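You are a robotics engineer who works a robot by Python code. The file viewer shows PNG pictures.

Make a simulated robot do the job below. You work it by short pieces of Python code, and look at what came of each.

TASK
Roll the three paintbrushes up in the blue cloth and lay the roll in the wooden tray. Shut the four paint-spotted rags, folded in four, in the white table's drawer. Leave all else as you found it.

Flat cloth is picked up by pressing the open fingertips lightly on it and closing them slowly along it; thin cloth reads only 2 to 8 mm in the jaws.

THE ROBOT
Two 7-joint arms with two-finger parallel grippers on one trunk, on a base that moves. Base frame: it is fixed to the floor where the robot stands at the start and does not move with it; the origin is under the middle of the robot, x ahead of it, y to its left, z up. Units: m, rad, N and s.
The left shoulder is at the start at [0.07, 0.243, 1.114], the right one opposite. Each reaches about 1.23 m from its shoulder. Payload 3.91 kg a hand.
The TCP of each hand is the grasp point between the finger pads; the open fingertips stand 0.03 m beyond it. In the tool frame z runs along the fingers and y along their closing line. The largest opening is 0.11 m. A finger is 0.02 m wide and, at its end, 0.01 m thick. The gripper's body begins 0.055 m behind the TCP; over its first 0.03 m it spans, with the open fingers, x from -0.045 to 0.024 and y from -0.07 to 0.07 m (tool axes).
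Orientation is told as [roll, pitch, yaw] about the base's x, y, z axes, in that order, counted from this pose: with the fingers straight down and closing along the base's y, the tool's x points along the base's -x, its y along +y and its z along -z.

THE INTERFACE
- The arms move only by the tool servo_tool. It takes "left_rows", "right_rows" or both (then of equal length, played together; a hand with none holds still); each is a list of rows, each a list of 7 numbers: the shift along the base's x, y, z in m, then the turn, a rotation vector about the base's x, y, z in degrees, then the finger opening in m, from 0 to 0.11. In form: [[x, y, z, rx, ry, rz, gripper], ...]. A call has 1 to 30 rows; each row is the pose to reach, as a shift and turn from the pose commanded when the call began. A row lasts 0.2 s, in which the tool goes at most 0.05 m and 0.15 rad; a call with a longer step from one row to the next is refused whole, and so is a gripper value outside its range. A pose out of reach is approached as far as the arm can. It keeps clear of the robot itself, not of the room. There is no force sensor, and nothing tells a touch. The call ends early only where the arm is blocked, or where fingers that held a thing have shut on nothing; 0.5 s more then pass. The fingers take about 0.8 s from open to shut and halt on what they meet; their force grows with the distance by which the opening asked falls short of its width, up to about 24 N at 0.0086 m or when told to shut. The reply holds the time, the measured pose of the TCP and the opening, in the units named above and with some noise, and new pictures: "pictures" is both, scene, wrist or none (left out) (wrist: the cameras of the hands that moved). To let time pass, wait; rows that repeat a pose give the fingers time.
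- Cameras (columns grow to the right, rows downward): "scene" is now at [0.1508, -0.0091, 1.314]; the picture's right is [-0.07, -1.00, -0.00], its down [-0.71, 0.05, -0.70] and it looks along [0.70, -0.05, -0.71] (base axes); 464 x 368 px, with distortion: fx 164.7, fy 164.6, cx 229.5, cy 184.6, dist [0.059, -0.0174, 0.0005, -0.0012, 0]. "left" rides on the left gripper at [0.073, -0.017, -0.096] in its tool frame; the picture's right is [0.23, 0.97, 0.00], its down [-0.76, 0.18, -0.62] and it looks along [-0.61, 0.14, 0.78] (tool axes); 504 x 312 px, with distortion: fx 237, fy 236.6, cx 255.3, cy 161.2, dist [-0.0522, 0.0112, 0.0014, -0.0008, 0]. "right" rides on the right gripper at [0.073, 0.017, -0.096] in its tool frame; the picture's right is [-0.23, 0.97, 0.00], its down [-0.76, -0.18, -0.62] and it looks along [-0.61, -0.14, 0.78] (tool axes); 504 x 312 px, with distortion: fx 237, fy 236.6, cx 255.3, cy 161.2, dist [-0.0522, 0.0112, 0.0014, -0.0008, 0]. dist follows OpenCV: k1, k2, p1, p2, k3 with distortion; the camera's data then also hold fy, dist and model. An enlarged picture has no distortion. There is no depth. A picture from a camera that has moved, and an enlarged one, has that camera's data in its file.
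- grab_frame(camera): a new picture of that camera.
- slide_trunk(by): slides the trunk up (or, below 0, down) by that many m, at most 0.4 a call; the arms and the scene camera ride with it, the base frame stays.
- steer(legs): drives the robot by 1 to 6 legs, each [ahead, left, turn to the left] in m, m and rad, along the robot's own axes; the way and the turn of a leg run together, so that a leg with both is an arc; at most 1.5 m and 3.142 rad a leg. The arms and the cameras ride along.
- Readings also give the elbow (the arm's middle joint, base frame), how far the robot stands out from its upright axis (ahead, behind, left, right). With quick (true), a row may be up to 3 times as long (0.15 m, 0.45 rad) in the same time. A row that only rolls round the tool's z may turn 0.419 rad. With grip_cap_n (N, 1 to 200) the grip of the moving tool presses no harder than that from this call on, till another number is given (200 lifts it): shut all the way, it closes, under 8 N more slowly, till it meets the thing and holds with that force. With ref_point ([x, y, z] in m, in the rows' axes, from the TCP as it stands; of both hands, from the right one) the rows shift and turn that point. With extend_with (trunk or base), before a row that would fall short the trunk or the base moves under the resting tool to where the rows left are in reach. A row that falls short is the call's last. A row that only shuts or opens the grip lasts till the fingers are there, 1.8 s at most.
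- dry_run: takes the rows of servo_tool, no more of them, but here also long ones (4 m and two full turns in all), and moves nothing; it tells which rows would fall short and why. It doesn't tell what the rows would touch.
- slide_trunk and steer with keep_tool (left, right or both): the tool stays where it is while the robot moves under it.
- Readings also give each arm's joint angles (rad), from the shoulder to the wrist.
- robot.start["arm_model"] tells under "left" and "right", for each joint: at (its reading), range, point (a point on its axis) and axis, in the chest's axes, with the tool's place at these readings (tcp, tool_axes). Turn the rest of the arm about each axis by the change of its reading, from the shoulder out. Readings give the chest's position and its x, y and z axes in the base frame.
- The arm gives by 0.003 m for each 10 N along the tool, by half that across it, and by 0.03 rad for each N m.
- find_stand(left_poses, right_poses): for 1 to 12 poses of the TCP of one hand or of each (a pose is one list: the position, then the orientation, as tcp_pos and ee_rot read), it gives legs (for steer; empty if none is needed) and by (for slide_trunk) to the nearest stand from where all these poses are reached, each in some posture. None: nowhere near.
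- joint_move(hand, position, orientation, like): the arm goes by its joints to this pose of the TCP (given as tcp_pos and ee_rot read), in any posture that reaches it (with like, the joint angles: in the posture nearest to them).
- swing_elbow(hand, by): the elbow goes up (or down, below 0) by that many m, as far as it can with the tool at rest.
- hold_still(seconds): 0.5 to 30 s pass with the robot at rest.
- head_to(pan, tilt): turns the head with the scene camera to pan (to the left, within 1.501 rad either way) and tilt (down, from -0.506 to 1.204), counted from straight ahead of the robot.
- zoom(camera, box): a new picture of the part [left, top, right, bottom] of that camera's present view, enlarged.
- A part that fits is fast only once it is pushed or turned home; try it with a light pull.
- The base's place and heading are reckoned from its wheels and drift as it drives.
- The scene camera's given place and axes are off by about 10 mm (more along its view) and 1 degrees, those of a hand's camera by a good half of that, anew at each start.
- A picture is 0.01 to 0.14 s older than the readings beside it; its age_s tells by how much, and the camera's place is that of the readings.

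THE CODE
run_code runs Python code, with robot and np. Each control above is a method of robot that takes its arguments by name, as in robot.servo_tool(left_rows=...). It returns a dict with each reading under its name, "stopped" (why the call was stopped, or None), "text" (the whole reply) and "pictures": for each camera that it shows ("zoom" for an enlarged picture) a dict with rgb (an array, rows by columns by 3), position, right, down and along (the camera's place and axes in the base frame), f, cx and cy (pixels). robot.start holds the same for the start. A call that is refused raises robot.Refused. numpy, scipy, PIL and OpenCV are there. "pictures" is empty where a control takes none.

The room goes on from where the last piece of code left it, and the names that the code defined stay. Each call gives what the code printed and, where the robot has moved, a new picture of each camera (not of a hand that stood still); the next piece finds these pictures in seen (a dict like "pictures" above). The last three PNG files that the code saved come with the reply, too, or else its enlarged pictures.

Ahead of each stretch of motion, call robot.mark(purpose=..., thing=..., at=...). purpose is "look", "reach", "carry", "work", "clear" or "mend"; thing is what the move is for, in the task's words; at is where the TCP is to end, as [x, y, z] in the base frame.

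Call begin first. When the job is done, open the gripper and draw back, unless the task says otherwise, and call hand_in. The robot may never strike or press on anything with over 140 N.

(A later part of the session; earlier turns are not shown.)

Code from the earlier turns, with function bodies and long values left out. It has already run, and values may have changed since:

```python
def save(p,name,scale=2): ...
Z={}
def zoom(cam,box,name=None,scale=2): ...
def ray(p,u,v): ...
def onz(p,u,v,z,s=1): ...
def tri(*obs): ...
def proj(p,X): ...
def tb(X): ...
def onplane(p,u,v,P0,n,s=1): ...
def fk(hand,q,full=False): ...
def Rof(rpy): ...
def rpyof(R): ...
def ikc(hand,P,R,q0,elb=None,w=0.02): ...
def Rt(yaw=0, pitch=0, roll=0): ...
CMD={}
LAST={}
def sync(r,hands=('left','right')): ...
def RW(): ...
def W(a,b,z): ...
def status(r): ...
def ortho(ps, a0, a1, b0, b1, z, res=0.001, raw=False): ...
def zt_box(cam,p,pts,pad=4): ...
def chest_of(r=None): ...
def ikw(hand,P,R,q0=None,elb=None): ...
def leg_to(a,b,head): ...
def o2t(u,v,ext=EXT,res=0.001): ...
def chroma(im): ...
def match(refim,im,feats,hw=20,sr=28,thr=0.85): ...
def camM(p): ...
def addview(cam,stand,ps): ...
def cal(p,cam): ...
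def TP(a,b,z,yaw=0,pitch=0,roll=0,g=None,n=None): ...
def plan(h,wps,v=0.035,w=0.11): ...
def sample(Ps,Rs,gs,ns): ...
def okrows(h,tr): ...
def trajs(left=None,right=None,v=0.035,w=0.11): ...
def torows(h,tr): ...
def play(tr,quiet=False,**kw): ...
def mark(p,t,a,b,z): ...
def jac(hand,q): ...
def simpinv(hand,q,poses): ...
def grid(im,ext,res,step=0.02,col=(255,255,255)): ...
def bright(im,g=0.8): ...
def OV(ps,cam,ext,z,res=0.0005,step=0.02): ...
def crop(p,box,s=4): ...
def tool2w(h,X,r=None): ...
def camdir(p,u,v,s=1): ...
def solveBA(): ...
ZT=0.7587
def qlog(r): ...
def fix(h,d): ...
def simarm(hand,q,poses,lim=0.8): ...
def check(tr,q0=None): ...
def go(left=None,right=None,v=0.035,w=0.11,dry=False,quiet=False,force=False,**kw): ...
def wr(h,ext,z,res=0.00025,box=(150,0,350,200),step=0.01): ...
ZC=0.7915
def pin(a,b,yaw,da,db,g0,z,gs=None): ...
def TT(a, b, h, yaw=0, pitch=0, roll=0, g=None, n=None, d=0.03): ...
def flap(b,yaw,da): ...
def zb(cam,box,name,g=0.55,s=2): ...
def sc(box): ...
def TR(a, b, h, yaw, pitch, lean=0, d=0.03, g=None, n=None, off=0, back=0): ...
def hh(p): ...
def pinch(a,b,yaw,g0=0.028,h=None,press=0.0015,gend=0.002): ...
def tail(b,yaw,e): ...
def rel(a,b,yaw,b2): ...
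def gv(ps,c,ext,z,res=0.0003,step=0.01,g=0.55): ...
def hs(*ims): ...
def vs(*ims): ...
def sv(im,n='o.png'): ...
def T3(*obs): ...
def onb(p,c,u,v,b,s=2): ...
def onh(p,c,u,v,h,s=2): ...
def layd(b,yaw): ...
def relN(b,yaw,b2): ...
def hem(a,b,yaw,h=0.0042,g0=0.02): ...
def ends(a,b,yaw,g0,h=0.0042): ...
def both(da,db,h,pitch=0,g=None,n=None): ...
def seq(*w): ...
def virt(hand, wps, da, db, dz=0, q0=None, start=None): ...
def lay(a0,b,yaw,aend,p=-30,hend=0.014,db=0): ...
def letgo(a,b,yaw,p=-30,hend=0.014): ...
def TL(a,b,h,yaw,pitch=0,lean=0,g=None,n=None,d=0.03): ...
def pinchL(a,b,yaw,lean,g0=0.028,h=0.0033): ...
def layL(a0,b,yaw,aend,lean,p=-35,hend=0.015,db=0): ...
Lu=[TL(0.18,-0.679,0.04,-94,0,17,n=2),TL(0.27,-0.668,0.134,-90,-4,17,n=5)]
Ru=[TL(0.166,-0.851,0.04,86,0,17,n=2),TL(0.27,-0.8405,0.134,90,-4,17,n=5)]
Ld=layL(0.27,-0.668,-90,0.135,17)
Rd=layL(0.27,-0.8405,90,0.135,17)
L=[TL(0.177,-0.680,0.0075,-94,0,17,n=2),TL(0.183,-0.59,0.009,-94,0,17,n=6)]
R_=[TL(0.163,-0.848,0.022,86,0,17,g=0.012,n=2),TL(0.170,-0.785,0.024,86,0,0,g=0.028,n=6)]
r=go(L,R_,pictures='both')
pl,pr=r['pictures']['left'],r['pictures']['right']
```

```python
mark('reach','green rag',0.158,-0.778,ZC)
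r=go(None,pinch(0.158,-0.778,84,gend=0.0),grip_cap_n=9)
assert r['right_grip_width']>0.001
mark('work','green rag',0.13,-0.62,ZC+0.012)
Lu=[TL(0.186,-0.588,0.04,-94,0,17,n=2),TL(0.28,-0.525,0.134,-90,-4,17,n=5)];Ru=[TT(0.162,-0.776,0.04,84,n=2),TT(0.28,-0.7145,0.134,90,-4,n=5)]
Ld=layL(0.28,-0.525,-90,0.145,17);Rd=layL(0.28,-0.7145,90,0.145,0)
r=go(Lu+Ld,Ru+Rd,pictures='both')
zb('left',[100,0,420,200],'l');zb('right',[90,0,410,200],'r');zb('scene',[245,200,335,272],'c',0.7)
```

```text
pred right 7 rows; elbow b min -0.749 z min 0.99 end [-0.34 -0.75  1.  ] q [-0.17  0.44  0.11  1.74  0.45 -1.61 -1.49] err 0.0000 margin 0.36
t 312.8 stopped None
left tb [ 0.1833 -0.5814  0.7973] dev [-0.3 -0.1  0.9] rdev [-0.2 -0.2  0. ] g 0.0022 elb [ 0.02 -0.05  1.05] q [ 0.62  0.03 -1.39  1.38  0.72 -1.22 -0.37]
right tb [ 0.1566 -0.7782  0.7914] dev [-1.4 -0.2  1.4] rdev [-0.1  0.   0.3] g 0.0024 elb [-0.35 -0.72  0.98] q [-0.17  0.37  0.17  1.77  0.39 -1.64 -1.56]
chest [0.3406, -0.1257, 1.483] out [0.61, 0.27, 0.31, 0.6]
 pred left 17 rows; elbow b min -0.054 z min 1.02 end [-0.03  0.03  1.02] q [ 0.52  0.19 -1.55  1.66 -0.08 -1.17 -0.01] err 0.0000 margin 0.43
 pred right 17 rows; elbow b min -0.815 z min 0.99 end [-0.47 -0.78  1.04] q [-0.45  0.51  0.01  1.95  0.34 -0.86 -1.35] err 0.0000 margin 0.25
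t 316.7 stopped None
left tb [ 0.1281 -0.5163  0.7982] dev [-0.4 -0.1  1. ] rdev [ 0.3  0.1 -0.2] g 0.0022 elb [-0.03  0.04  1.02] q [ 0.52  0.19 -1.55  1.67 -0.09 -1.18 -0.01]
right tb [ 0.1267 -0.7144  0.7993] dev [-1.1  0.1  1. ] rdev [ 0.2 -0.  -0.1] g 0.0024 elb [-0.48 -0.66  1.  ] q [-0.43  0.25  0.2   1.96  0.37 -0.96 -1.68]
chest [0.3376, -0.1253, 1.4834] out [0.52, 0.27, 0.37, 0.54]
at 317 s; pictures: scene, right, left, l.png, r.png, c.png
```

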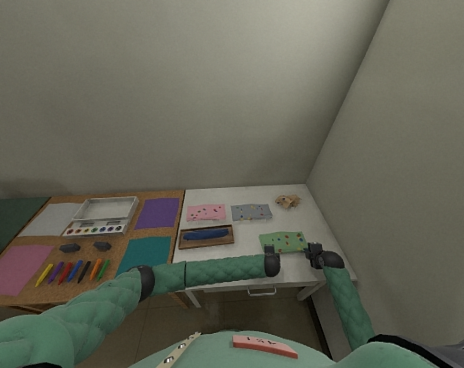

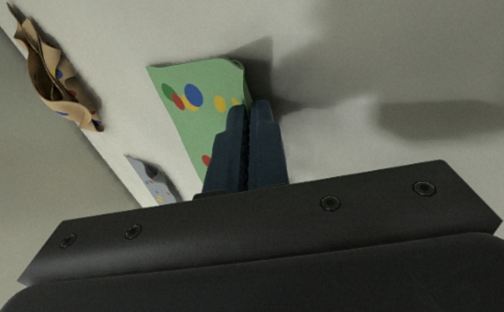

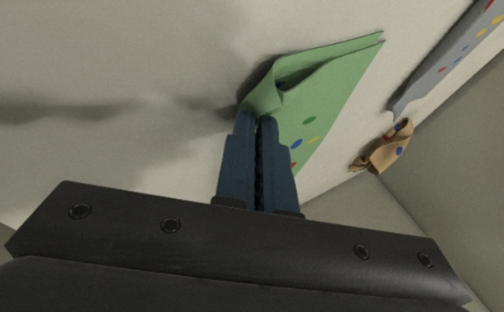

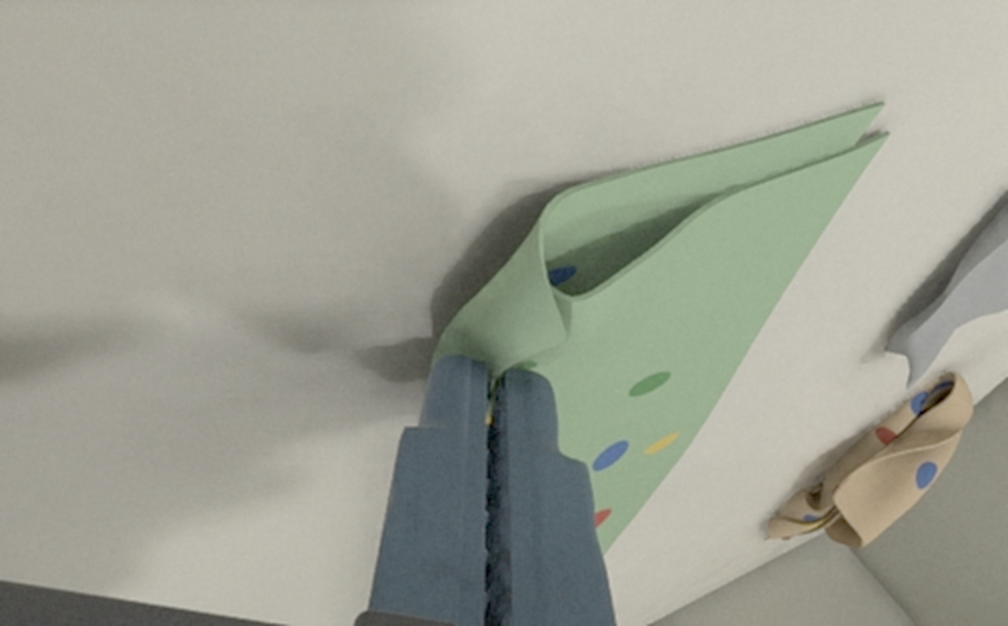

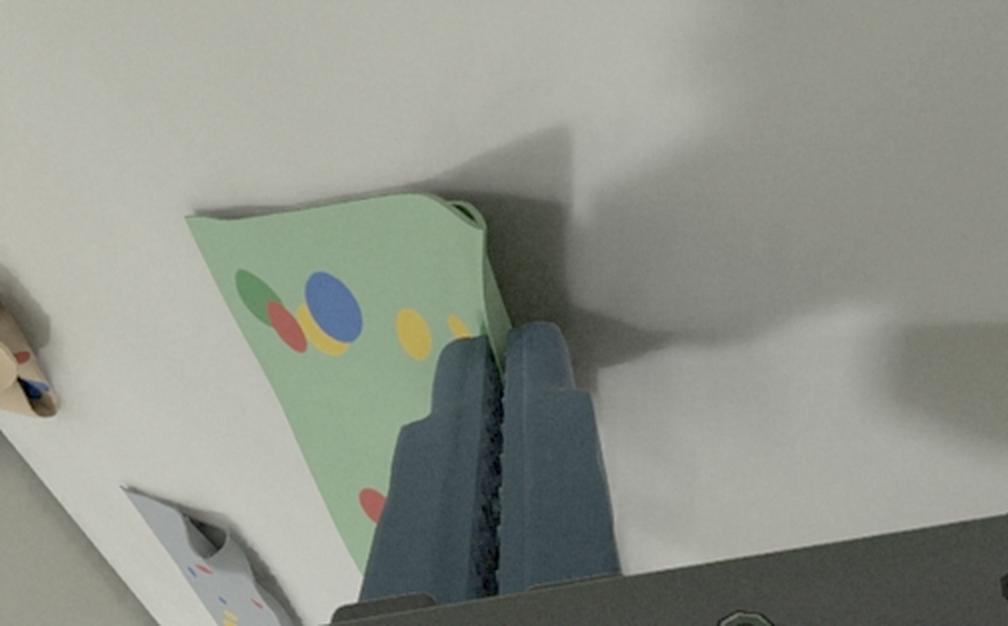

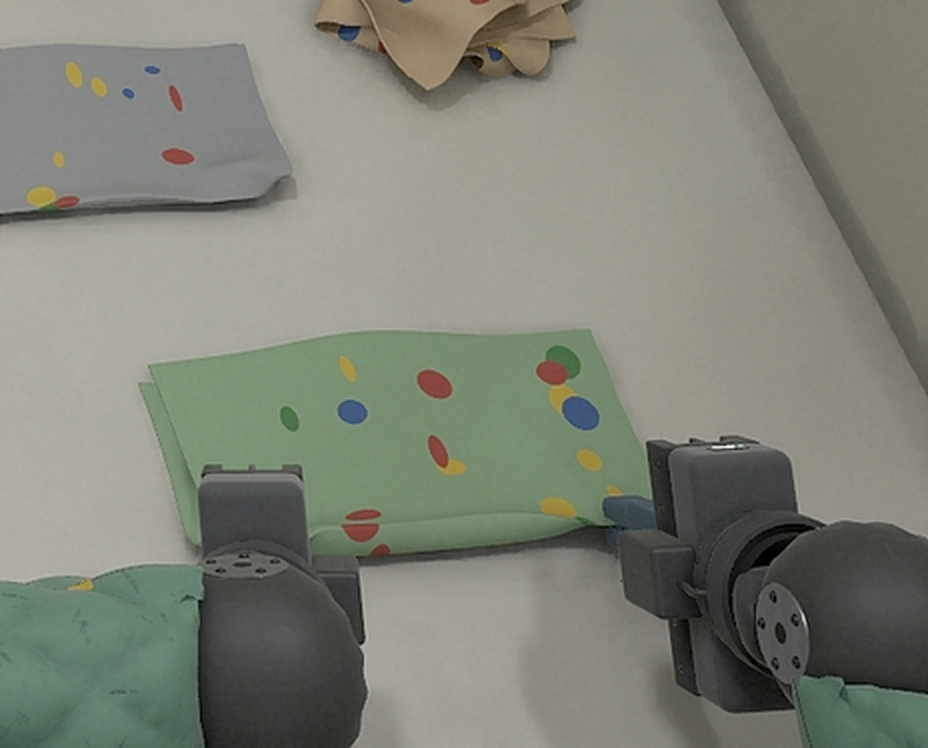

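```python
def letgoL(a,b,yaw,p,lean,hend=0.015):
    s,c=np.sin(np.radians(p)),np.cos(np.radians(p))
    return [TL(a,b,hend,yaw,p,lean,g=0.014,n=1),TL(a+0.012*s,b,hend+0.001,yaw,p,lean,g=0.018,n=1),TL(a+0.06*s,b+0.003,hend+0.02,yaw,p*0.9,lean,g=0.022,n=2)]
mark('clear','green rag',0.12,-0.6,ZT+0.12)
L=letgoL(0.145,-0.525,-90,-35,17)+[TT(0.17,-0.20,0.13,-35,-5,g=0.028)]
R_=letgoL(0.145,-0.7145,90,-35,0)+[TT(0.07,-0.55,0.075,90,-40,g=0.045)]
r=go(L,R_)
mark('reach','drawer',-0.022,-0.457,0.68)
leg=leg_to(-0.472,-0.277,0.386);print(leg)
r=robot.steer(legs=[leg]);sync(r);status(r);print(r['robot x, y, heading'])
pl=robot.grab_frame(camera='left')['pictures']['left'];pr=robot.grab_frame(camera='right')['pictures']['right']
save(dict(rgb=np.vstack([bright(np.asarray(pl['rgb']),0.6),bright(np.asarray(pr['rgb']),0.6)])),'w.png',2)
a1=zb('scene',[180,168,262,232],'pk',0.8);a2=zb('scene',[235,170,325,250],'gn',0.8)
sv(gv([a1,a2],'scene',(0.0,0.66,-0.94,0.0),ZT+0.004,0.0008,0.02,0.8),'o.png')
```

```text
pred left 17 rows; elbow b min 0.032 z min 1.00 end [-0.09  0.24  1.06] q [ 0.41  0.57 -1.02  2.04  0.58 -1.69  0.49] err 0.0000 margin 0.31
 pred right 17 rows; elbow b min -0.663 z min 0.99 end [-0.57 -0.53  1.02] q [-0.6   0.02  0.06  2.21  0.08 -0.92 -1.63] err 0.0000 margin 0.30
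t 321.7 stopped None
left tb [ 0.1665 -0.2     0.9192] dev [-0.9 -0.   0.6] rdev [ 0.  -0.1 -0. ] g 0.0292 elb [-0.13  0.21  1.03] q [ 0.31  0.52 -0.9   2.05  0.5  -1.75  0.4 ]
right tb [ 0.0491 -0.5502  0.8577] dev [-1.6 -0.2  1. ] rdev [-0.2  0.   0.2] g 0.0448 elb [-0.58 -0.53  1.02] q [-0.61  0.02  0.07  2.22  0.09 -0.92 -1.64]
chest [0.3347, -0.1217, 1.4829] out [0.58, 0.28, 0.58, 0.38]
[-0.10710205959377382, -0.005200051341554101, 0.0040000000000000036]
t 323.5 stopped None
left tb [ 0.0501 -0.2035  0.9197] dev [0. 0. 0.] rdev [0. 0. 0.] g 0.0292 elb [-0.24  0.21  1.03] q [ 0.31  0.52 -0.9   2.05  0.5  -1.75  0.4 ]
right tb [-0.0657 -0.554   0.8581] dev [0. 0. 0.] rdev [0. 0. 0.] g 0.0448 elb [-0.69 -0.53  1.02] q [-0.6   0.01  0.07  2.22  0.09 -0.92 -1.63]
chest [0.2277, -0.1711, 1.4829] out [0.58, 0.28, 0.58, 0.38]
[0.2285, -0.1717, 0.39]
at 324 s; pictures: scene, right, left, pk.png, gn.png, o.png
```

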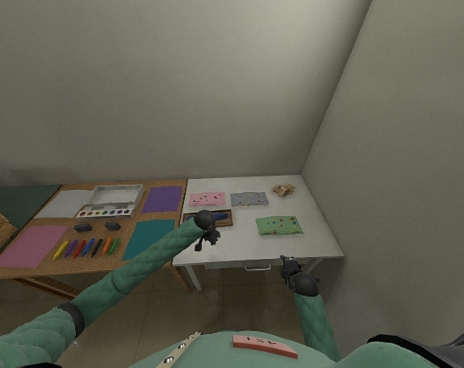

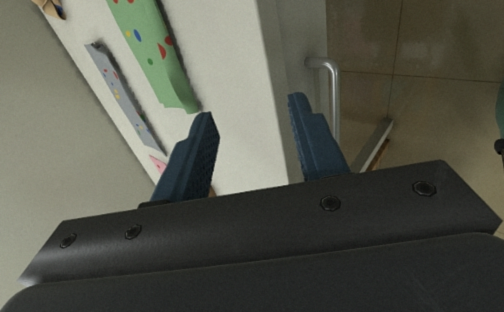

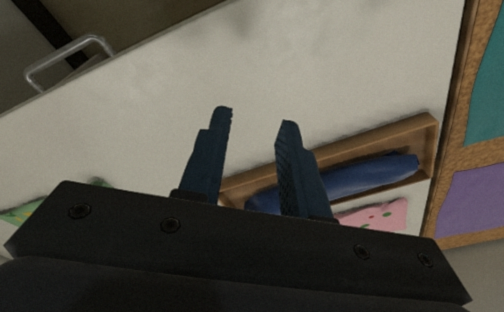

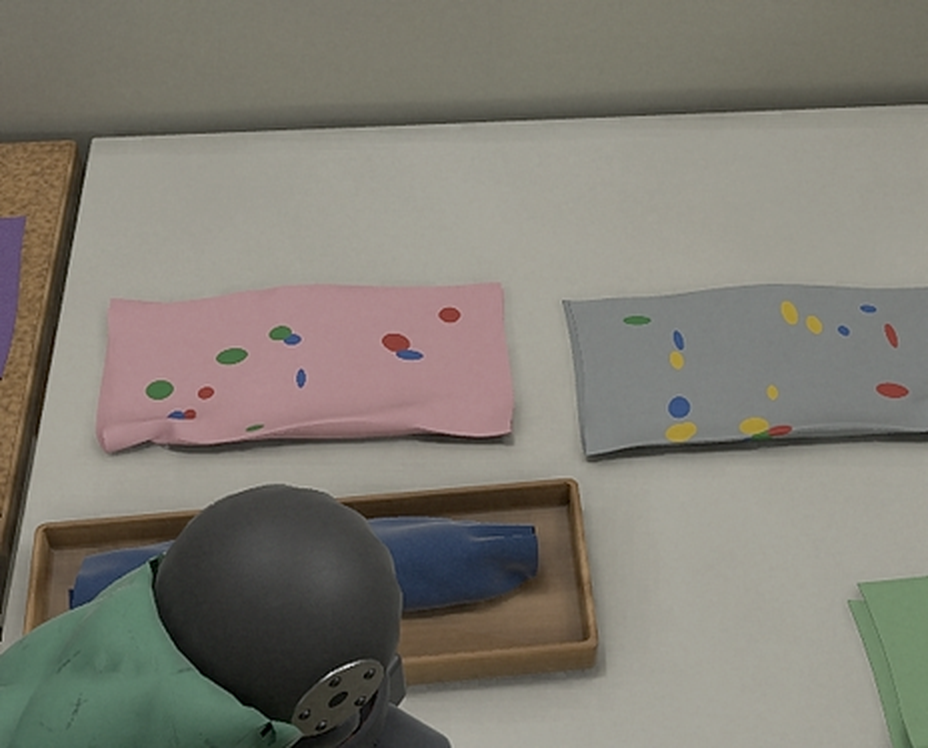

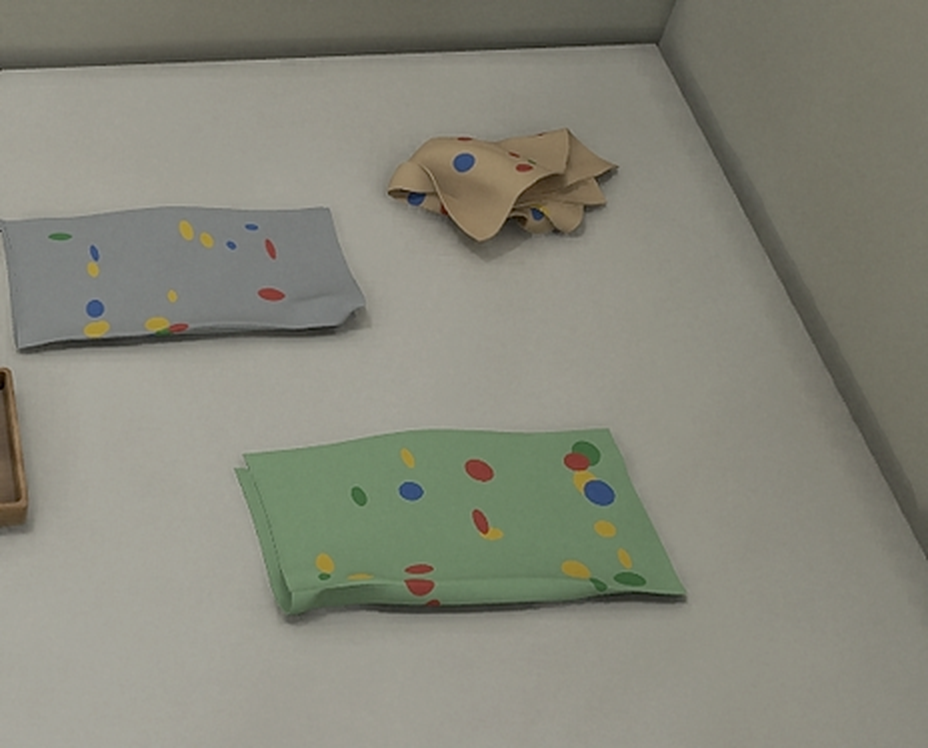

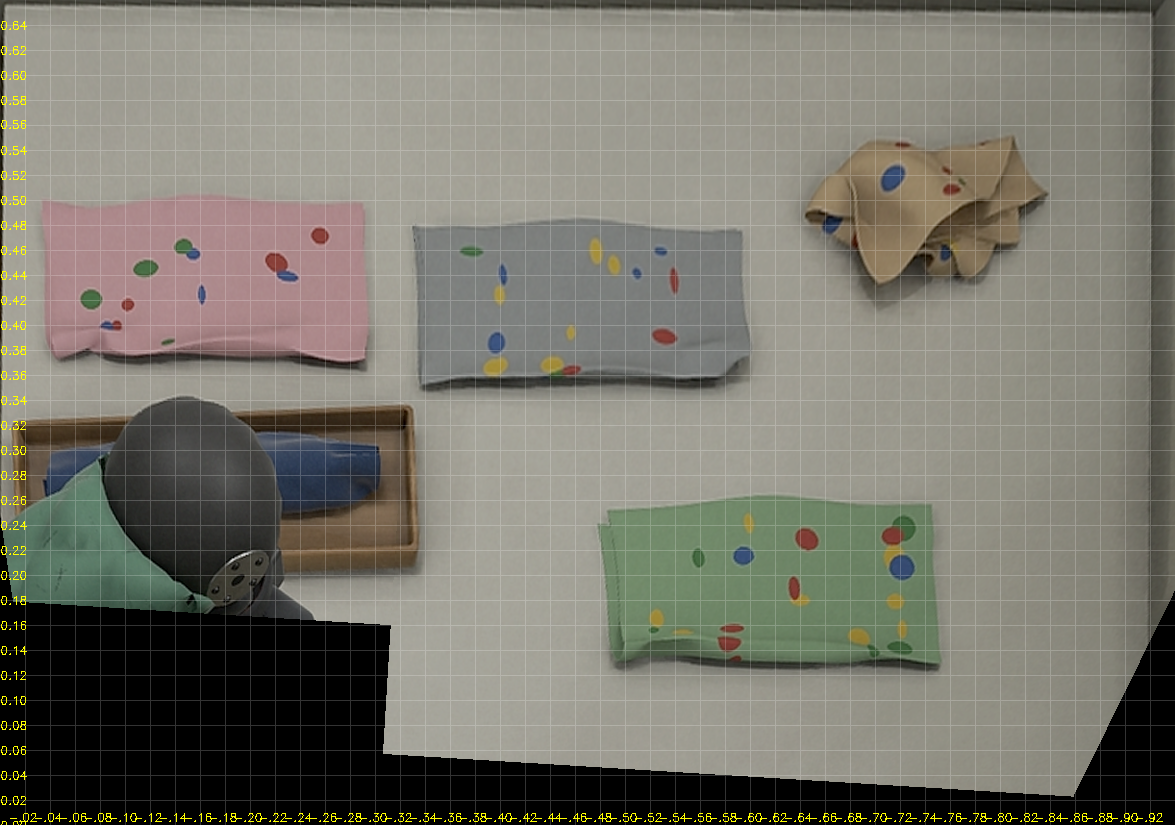

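```python
zb('left',[0,0,160,110],'l',0.5);zb('right',[250,30,410,190],'r',0.5);zb('scene',[235,250,285,285],'c',0.6)
```

```text
at 324 s; pictures: l.png, r.png, c.png
```

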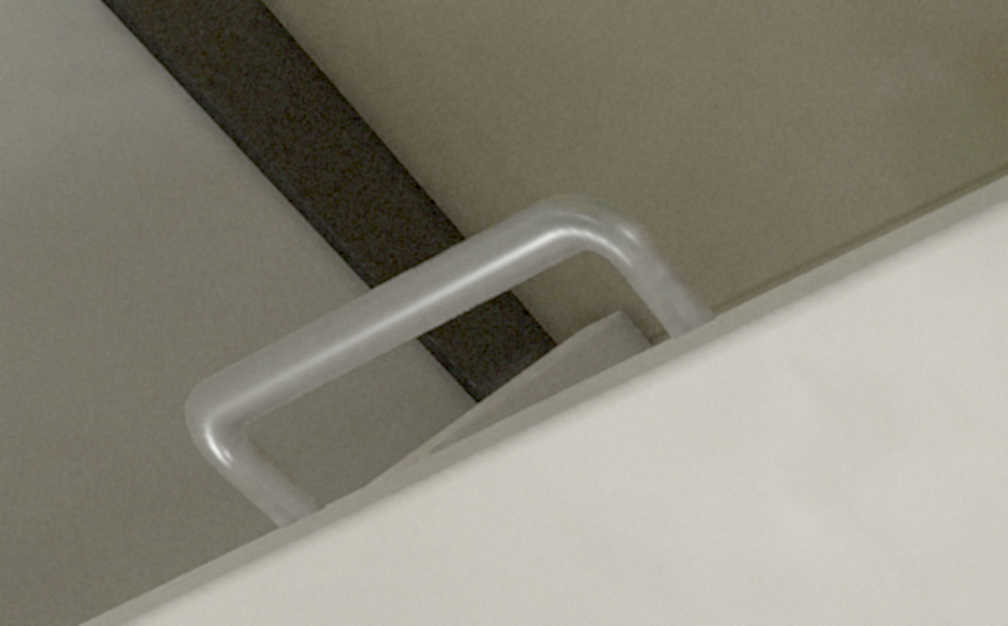

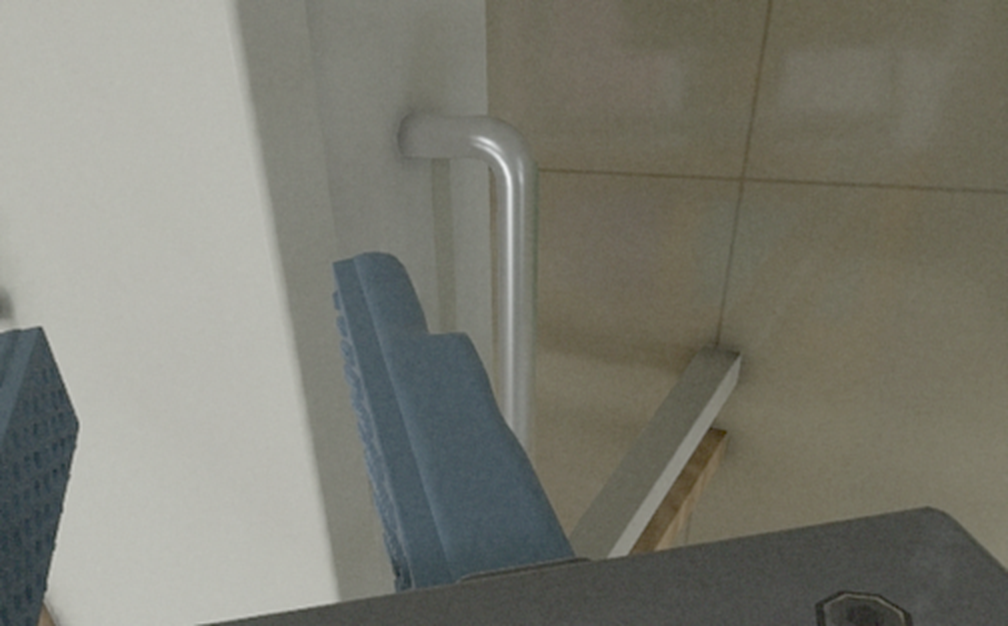

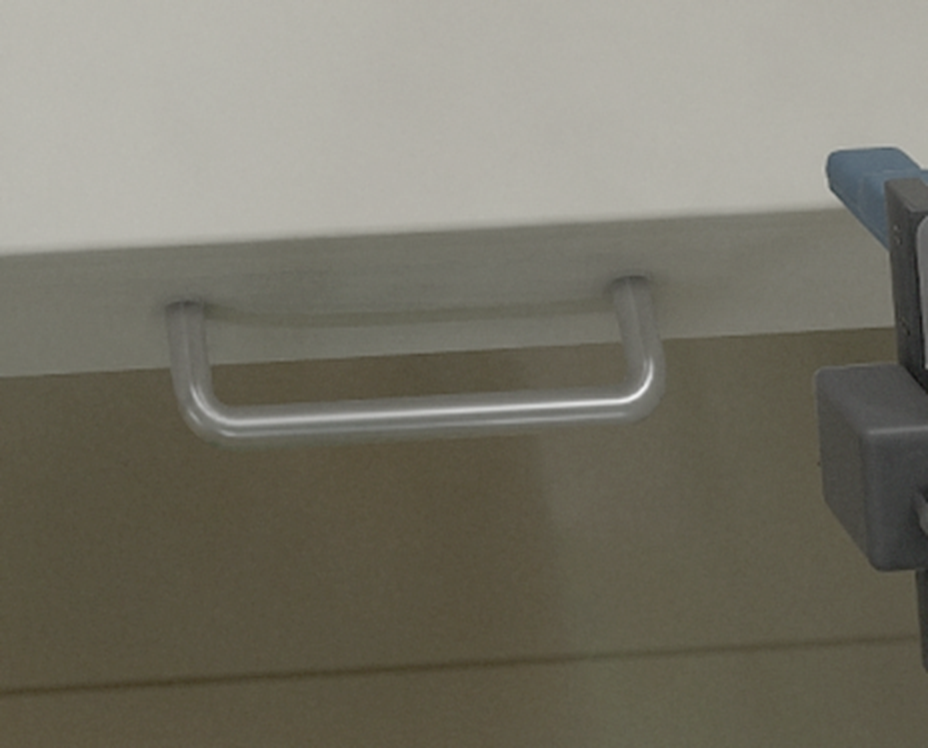

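```python
c,l,r_=Z['c'],Z['l'],Z['r']
# corner (intersection of bar and post centre lines)
print('right corner',T3((c,'scene',646,405),(l,'left',190,420),(r_,'right',511,138)))
print('left corner',T3((c,'scene',198,430),(l,'left',592,208)))
print('right post root',T3((c,'scene',630,288),(r_,'right',415,135)))
def rayline(p,cam,u,v):
    A_=onh(p,cam,u,v,0.0);B_=onh(p,cam,u,v,-0.1);return A_,B_
def edge(o1,o2):
    # a line along b seen in two cameras -> (a,h)
    (A1,B1),(A2,B2)=rayline(*o1),rayline(*o2)
    s1=(B1[0]-A1[0])/-0.1;s2=(B2[0]-A2[0])/-0.1;h=(A2[0]-A1[0])/(s1-s2);return round(A1[0]+s1*h,4),round(h,4)
print('bar',edge((c,'scene',420,417),(l,'left',400,312)),edge((r_,'right',515,300),(l,'left',400,312)))
print('front bottom',edge((c,'scene',420,355),(r_,'right',487,60)))
print('table edge',onh(c,'scene',420,232,0.002),onh(r_,'right',270,200,0.002),onh(l,'left',600,392,0.002))
```

```text
right corner (array([-0.0243, -0.5266, -0.0831]), [0.0018, 0.0009, 0.001])
left corner (array([-0.0235, -0.3893, -0.0846]), [0.0008, 0.0008])
right post root (array([ 0.0073, -0.528 , -0.0817]), [0.0004, 0.0004])
bar (np.float64(-0.0226), np.float64(-0.0912)) (np.float64(-0.0227), np.float64(-0.0858))
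front bottom (np.float64(0.0089), np.float64(-0.1329))
table edge [-0.002  -0.4509  0.002 ] [-0.0034 -0.5433  0.002 ] [ 0.0014 -0.3593  0.002 ]
at 324 s; pictures: none, as the robot has not moved
```

```python
HB=(-0.023,-0.458,-0.0845)
def HP(D,p,g=None,n=None,back=0): return TT(HB[0]-D,HB[1],HB[2],90,p,g=g,n=n,d=0.017+back)
app=[HP(0.005,-52,0.036,back=0.06),HP(0,-55,0.036,n=2,back=0.02),HP(0,-55,n=2)]
pull=[HP(0.02,-53,n=2),HP(0.07,-42,n=3),HP(0.14,-26,n=4),HP(0.205,-14,n=4)]
r=go(None,app+pull,dry=True)
print(r['text'])
```

```text
pred right 22 rows; elbow b min -0.551 z min 1.00 end [-0.74 -0.55  1.05] q [-0.71  0.07 -0.17  1.99 -0.11 -1.05 -1.35] err 0.0000 margin 0.34
22 rows every row is in reach
every row is in reach
at 324 s; pictures: scene
```

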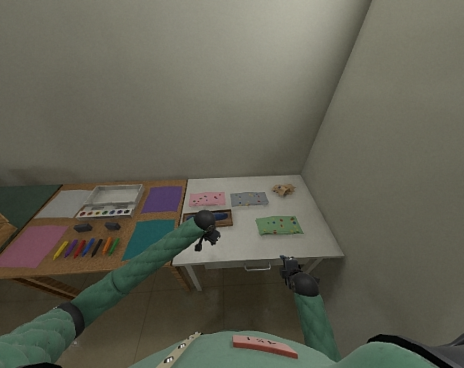

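```python
r=go(None,app,pictures='both')
zb('right',[120,0,400,190],'r',0.5);zb('scene',[225,240,295,295],'c',0.6)
```

```text
pred right 9 rows; elbow b min -0.509 z min 1.00 end [-0.65 -0.49  1.  ] q [-0.52 -0.05 -0.07  1.73 -0.27 -0.27 -1.35] err 0.0000 margin 0.34
t 325.8 stopped None
left tb [ 0.0518 -0.203   0.9191] dev [ 1.6  0.5 -0.6] rdev [ 0.  0. -0.] g 0.0292 elb [-0.24  0.21  1.03] q [ 0.31  0.52 -0.9   2.05  0.5  -1.75  0.4 ]
right tb [-0.0356 -0.4576  0.6835] dev [ 1.3  0.4 -0.5] rdev [ 0.1  0.2 -0.1] g 0.0348 elb [-0.65 -0.48  1.  ] q [-0.52 -0.06 -0.06  1.74 -0.24 -0.27 -1.4 ]
chest [0.2307, -0.1688, 1.4832] out [0.58, 0.27, 0.58, 0.31]
at 326 s; pictures: scene, right, r.png, c.png
```

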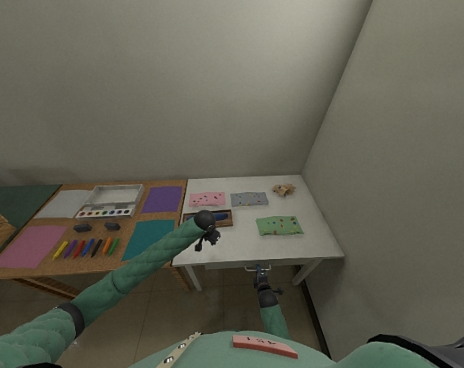

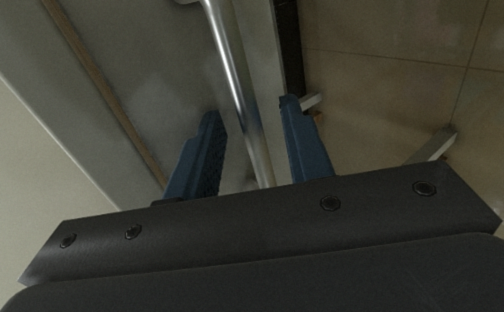

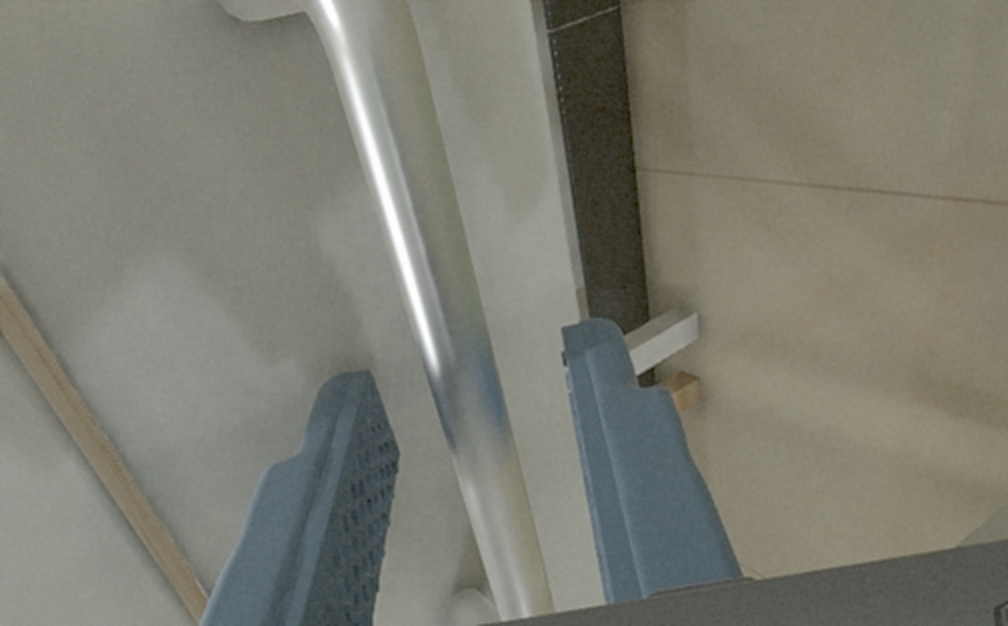

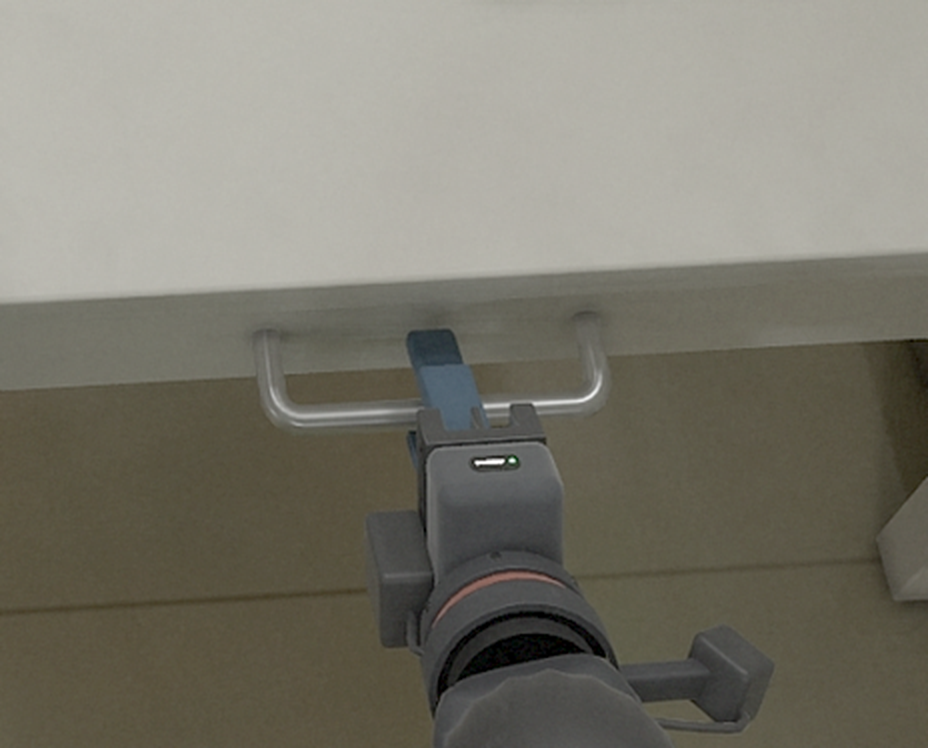

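```python
mark('work','drawer',-0.232,-0.458,0.69)
r=go(None,[HP(0,-55,0.0,n=1)],grip_cap_n=24)
r=go(None,[HP(0.015,-54,n=2)])
dev=np.linalg.norm(np.array(r['right_tcp_pos'])-CMD['right'][0]);print(dev)
assert dev<0.005 and r['right_grip_width']>0.005
r=go(None,pull[1:],pictures='both')
zb('scene',[175,235,355,368],'c',0.6)
```

```text
pred right 1 rows; elbow b min -0.486 z min 1.00 end [-0.65 -0.49  1.  ] q [-0.52 -0.05 -0.06  1.74 -0.25 -0.27 -1.37] err 0.0000 margin 0.35
t 326.3 stopped None
left tb [ 0.0519 -0.2031  0.9192] dev [ 1.8  0.5 -0.5] rdev [ 0.  0. -0.] g 0.0292 elb [-0.24  0.21  1.03] q [ 0.31  0.52 -0.9   2.05  0.5  -1.75  0.4 ]
right tb [-0.0358 -0.4578  0.6835] dev [ 1.1  0.2 -0.5] rdev [ 0.   0.2 -0. ] g 0.0118 elb [-0.65 -0.48  1.  ] q [-0.52 -0.06 -0.06  1.75 -0.24 -0.27 -1.4 ]
chest [0.2307, -0.1689, 1.4832] out [0.58, 0.27, 0.58, 0.31]
 pred right 2 rows; elbow b min -0.490 z min 1.00 end [-0.66 -0.49  1.  ] q [-0.54 -0.05 -0.07  1.76 -0.27 -0.28 -1.35] err 0.0000 margin 0.35
t 327.1 stopped None
left tb [ 0.0514 -0.2031  0.9194] dev [ 1.3  0.5 -0.3] rdev [0. 0. 0.] g 0.0292 elb [-0.24  0.21  1.03] q [ 0.31  0.52 -0.9   2.05  0.5  -1.75  0.4 ]
right tb [-0.0485 -0.4577  0.6837] dev [ 3.2  0.3 -0.5] rdev [-0.1 -0.3  0. ] g 0.0118 elb [-0.66 -0.48  1.  ] q [-0.55 -0.06 -0.06  1.76 -0.24 -0.27 -1.4 ]
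chest [0.2308, -0.169, 1.4832] out [0.58, 0.27, 0.58, 0.31]
0.0032846399170940936
 pred right 11 rows; elbow b min -0.536 z min 1.01 end [-0.74 -0.54  1.05] q [-0.72  0.04 -0.15  1.99 -0.11 -1.04 -1.39] err 0.0000 margin 0.37
t 329.7 stopped None
left tb [ 0.0518 -0.2031  0.9192] dev [ 1.7  0.5 -0.5] rdev [-0.1  0.1 -0. ] g 0.0292 elb [-0.24  0.21  1.03] q [ 0.31  0.52 -0.9   2.05  0.5  -1.75  0.4 ]
right tb [-0.2287 -0.4564  0.6927] dev [3.4 1.6 2. ] rdev [ 0.  -0.7  0.1] g 0.0118 elb [-0.74 -0.51  1.06] q [-0.73 -0.01 -0.11  2.   -0.12 -1.02 -1.46]
chest [0.2296, -0.1689, 1.4835] out [0.58, 0.34, 0.58, 0.31]
at 330 s; pictures: scene, right, c.png
```

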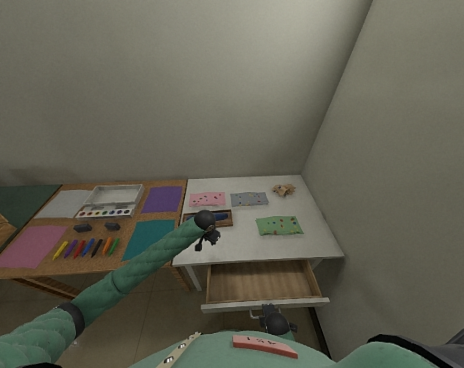

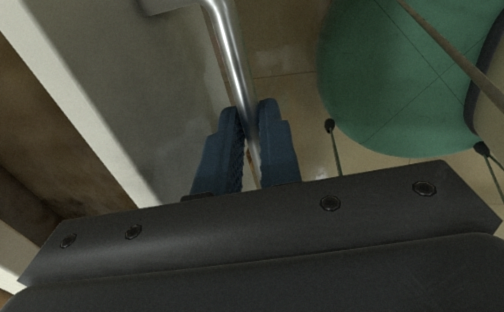

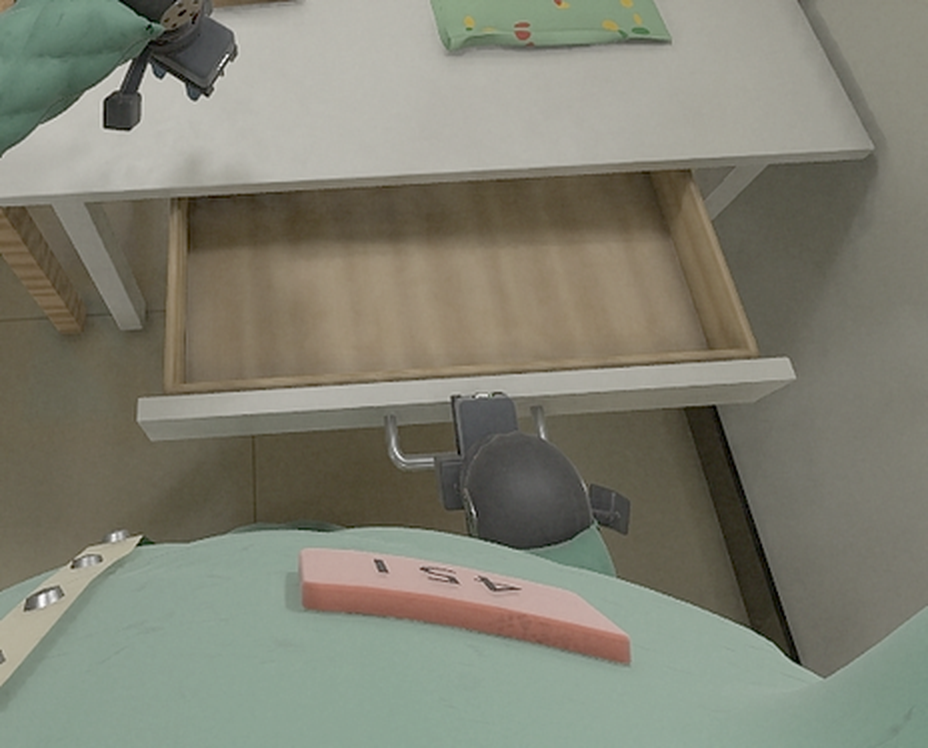

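```python
pl=robot.grab_frame(camera='left')['pictures']['left'];save(dict(rgb=bright(np.asarray(pl['rgb']),0.5)),'l.png',2)
zb('scene',[195,255,255,318],'d1',0.6);zb('scene',[280,250,340,313],'d2',0.6)
```

```text
at 330 s; pictures: l.png, d1.png, d2.png
```

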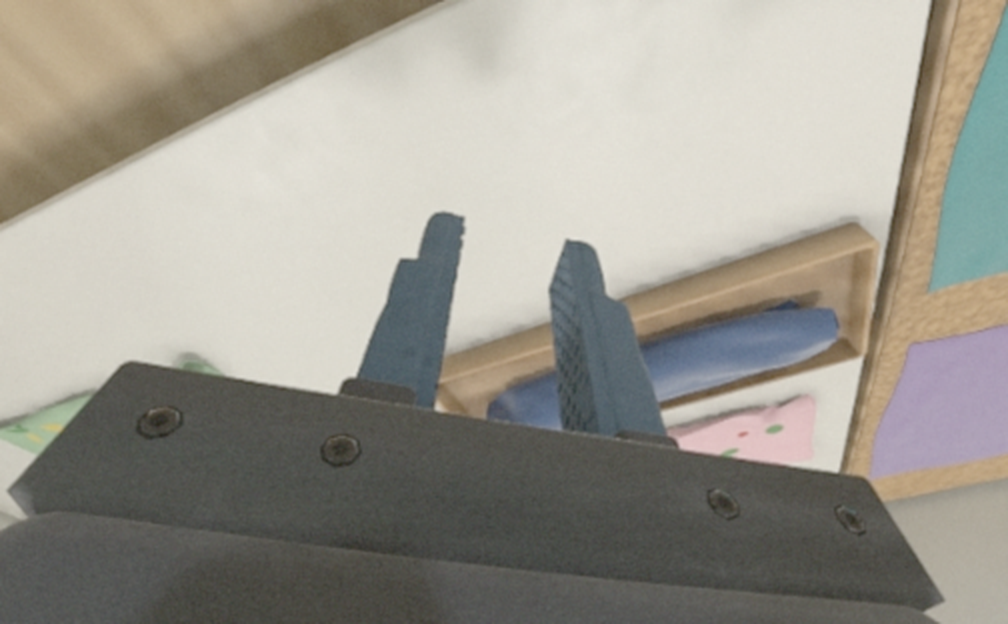

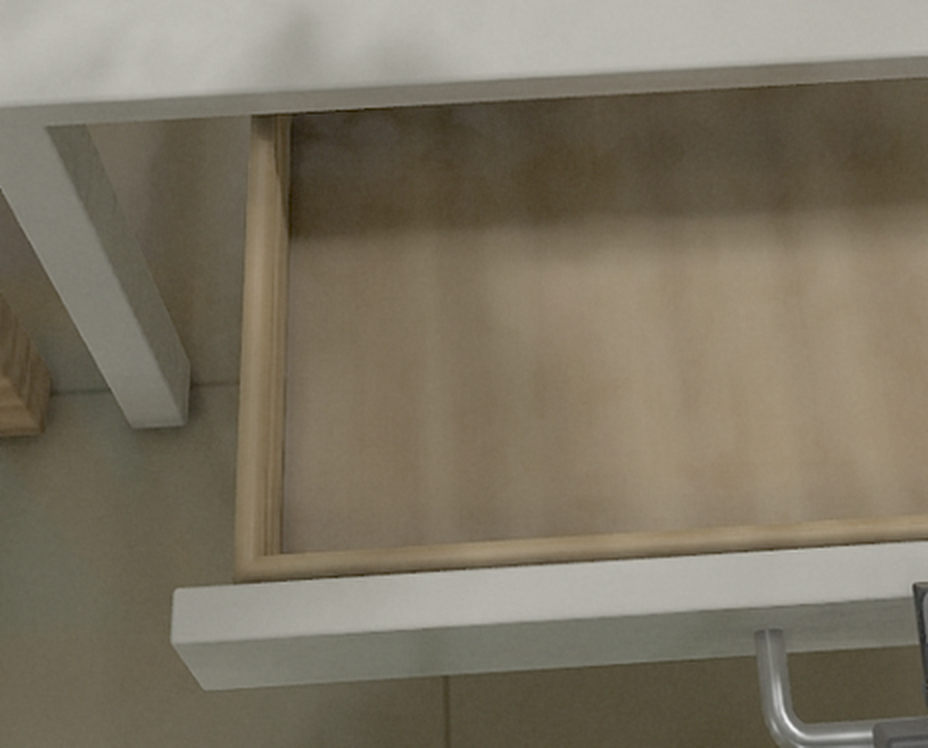

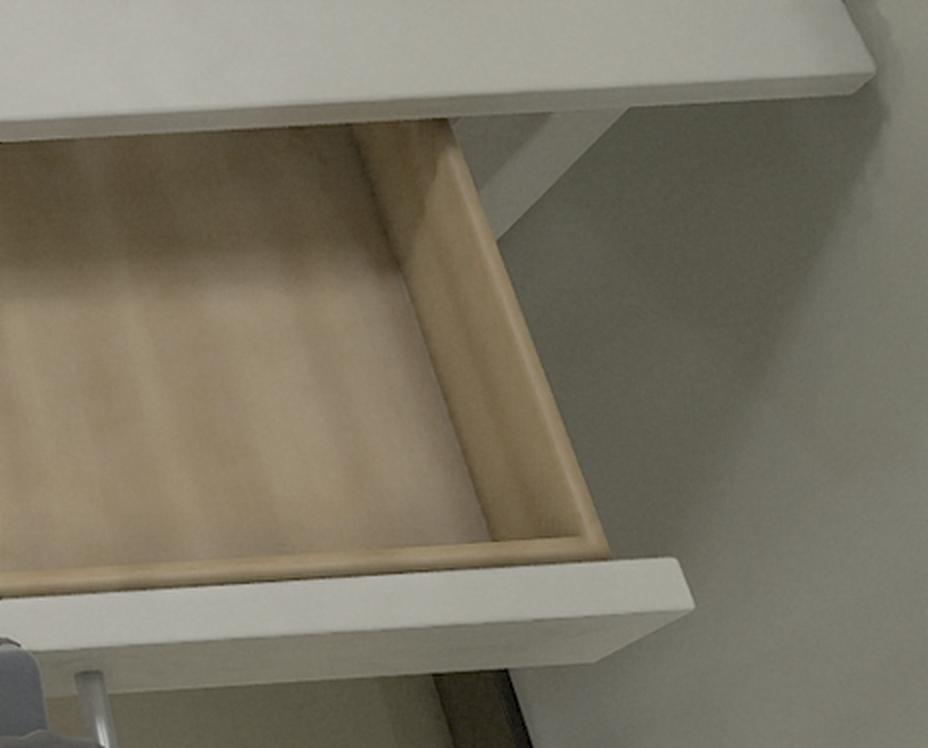

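```python
d1,d2=Z['d1'],Z['d2']
def ona(p,cam,u,v,a):
    A_,B_=rayline(p,cam,u,v);t=(a-A_[0])/(B_[0]-A_[0]);return A_+t*(B_-A_)
def onb2(p,cam,u,v,b):
    A_,B_=rayline(p,cam,u,v);t=(b-A_[1])/(B_[1]-A_[1]);return A_+t*(B_-A_)
af=0.008-0.2015
print('post root',ona(d1,'scene',768,634,af),ona(d2,'scene',88,676,af))
print('panel top front L,R',ona(d1,'scene',172,643,af),ona(d2,'scene',695,605,af))
print('panel bottom L,R',ona(d1,'scene',205,689,af),ona(d2,'scene',595,661,af))
for h in (-0.03,-0.036,-0.042):
    print(h,'panel back',onh(d1,'scene',175,590,h),'inner corner L',onh(d1,'scene',258,557,h),'R',onh(d2,'scene',583,537,h),'R far',onh(d2,'scene',445,160,h))
for b in (-0.72,-0.73,-0.74): print('floor edge R',b,onb2(d2,'scene',490,535,b),onb2(d2,'scene',405,280,b))
print('table underside',ona(d2,'scene',855,94,-0.002),ona(d2,'scene',876,72,-0.002))
```

```text
post root [-0.1935 -0.3845 -0.0588] [-0.1935 -0.5233 -0.0694]
panel top front L,R [-0.1935 -0.1622  0.012 ] [-0.1935 -0.7487 -0.0117]
panel bottom L,R [-0.1935 -0.1625 -0.0892] [-0.1935 -0.7524 -0.1233]
-0.03 panel back [-0.1704 -0.1567 -0.03  ] inner corner L [-0.1617 -0.1882 -0.03  ] R [-0.1658 -0.7238 -0.03  ] R far [-0.0199 -0.7248 -0.03  ]
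-0.036 panel back [-0.1694 -0.1559 -0.036 ] inner corner L [-0.1606 -0.1876 -0.036 ] R [-0.1647 -0.7266 -0.036 ] R far [-0.0179 -0.7276 -0.036 ]
-0.042 panel back [-0.1683 -0.1551 -0.042 ] inner corner L [-0.1595 -0.1869 -0.042 ] R [-0.1637 -0.7293 -0.042 ] R far [-0.0159 -0.7303 -0.042 ]
floor edge R -0.72 [-0.1487 -0.72   -0.1083] [-0.0469 -0.72   -0.1052]
floor edge R -0.73 [-0.1445 -0.73   -0.132 ] [-0.0403 -0.73   -0.1288]
floor edge R -0.74 [-0.1402 -0.74   -0.1557] [-0.0337 -0.74   -0.1524]
table underside [-0.002  -0.9258 -0.032 ] [-0.002  -0.9232 -0.0064]
at 330 s; pictures: none, as the robot has not moved
```

```python
x,y,hd=LAST['robot x, y, heading'];ax=tb(np.array([x,y,0]));print('axis',ax)
pr=robot.grab_frame(camera='right')['pictures']['right'];zb('right',[304,0,504,170],'r',0.5)
def raydist(p,cam,u,v):
    A_,B_=rayline(p,cam,u,v);d=(B_-A_)[:2];d/=np.linalg.norm(d);w=ax[:2]-A_[:2];return abs(w[0]*d[1]-w[1]*d[0])
r=go(None,[HP(0.236,-12,n=2)],dry=True)
```

```text
axis [-0.4798 -0.2775  0.    ]
 pred right 2 rows; elbow b min -0.521 z min 1.06 end [-0.76 -0.52  1.07] q [-0.76  0.02 -0.13  2.01 -0.11 -1.05 -1.43] err 0.0000 margin 0.39
2 rows every row is in reach
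at 330 s; pictures: scene, r.png
```

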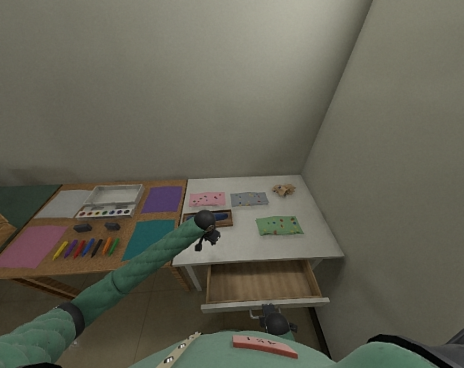

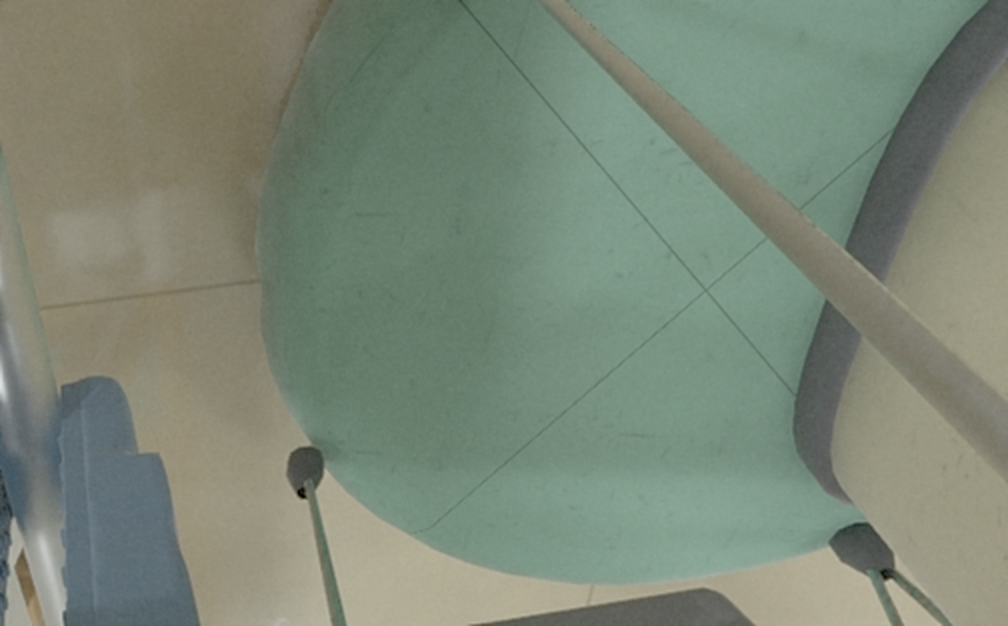

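```python
r=go(None,[HP(0.24,-12,n=2)])
mark('reach','green rag',0.196,-0.619,ZC+0.04)
R_=[HP(0.238,-12,g=0.032,n=1),HP(0.238,-10,g=0.032,n=3,back=0.06),TT(-0.17,-0.50,0.06,65,-8),TT(0.196,-0.619,0.04,0,0,g=0.032)]
L=[TT(0.44,-0.164,0.045,0,0,g=0.032)]
tr=trajs(L,R_);check(tr)
r=go(L,R_,pictures='both')
pl,pr=r['pictures']['left'],r['pictures']['right']
sv(hs(gv([pl],'left',(0.33,0.55,-0.33,0.0),ZT+0.004,0.0006,0.02,0.7),gv([pr],'right',(0.09,0.31,-0.78,-0.45),ZT+0.004,0.0006,0.02,0.7)),'o.png')
```

```text
pred right 2 rows; elbow b min -0.521 z min 1.06 end [-0.76 -0.52  1.07] q [-0.77  0.02 -0.13  2.01 -0.11 -1.04 -1.43] err 0.0000 margin 0.38
t 330.5 stopped None
left tb [ 0.0515 -0.2031  0.9191] dev [ 1.4  0.4 -0.6] rdev [ 0.1  0.1 -0. ] g 0.0292 elb [-0.24  0.21  1.03] q [ 0.31  0.52 -0.9   2.05  0.5  -1.75  0.4 ]
right tb [-0.2636 -0.4562  0.6928] dev [2.9 1.8 2. ] rdev [ 0.2 -0.6  0.2] g 0.0118 elb [-0.77 -0.51  1.07] q [-0.78 -0.01 -0.12  2.02 -0.12 -1.03 -1.46]
chest [0.2288, -0.1694, 1.4827] out [0.58, 0.36, 0.58, 0.31]
 pred left 21 rows; elbow b min 0.030 z min 1.04 end [-0.01  0.03  1.13] q [ 0.81  0.17 -0.85  0.83  0.68 -1.41  0.46] err 0.0000 margin 0.29
 pred right 21 rows; elbow b min -0.528 z min 0.94 end [-0.29 -0.52  0.96] q [ 0.16 -0.    0.2   1.61 -0.03 -1.77 -0.2 ] err 0.0000 margin 0.21
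 pred left 21 rows; elbow b min 0.030 z min 1.04 end [-0.01  0.03  1.13] q [ 0.81  0.17 -0.85  0.83  0.68 -1.41  0.46] err 0.0000 margin 0.29
 pred right 21 rows; elbow b min -0.528 z min 0.94 end [-0.29 -0.52  0.96] q [ 0.16 -0.    0.2   1.61 -0.03 -1.77 -0.2 ] err 0.0000 margin 0.21
t 335.2 stopped None
left tb [ 0.4404 -0.1646  0.8334] dev [ 0.4 -0.6 -0.3] rdev [ 0.2 -0.  -0.2] g 0.0322 elb [-0.03  0.02  1.11] q [ 0.74  0.15 -0.7   0.92  0.54 -1.48  0.42]
right tb [ 0.1969 -0.6196  0.8285] dev [ 0.9 -0.6 -0.2] rdev [ 0. -0. -0.] g 0.0318 elb [-0.29 -0.48  0.96] q [ 0.17 -0.1   0.3   1.65 -0.15 -1.77 -0.3 ]
chest [0.2389, -0.1677, 1.4827] out [0.98, 0.27, 0.4, 0.4]
at 335 s; pictures: scene, right, left, o.png
```

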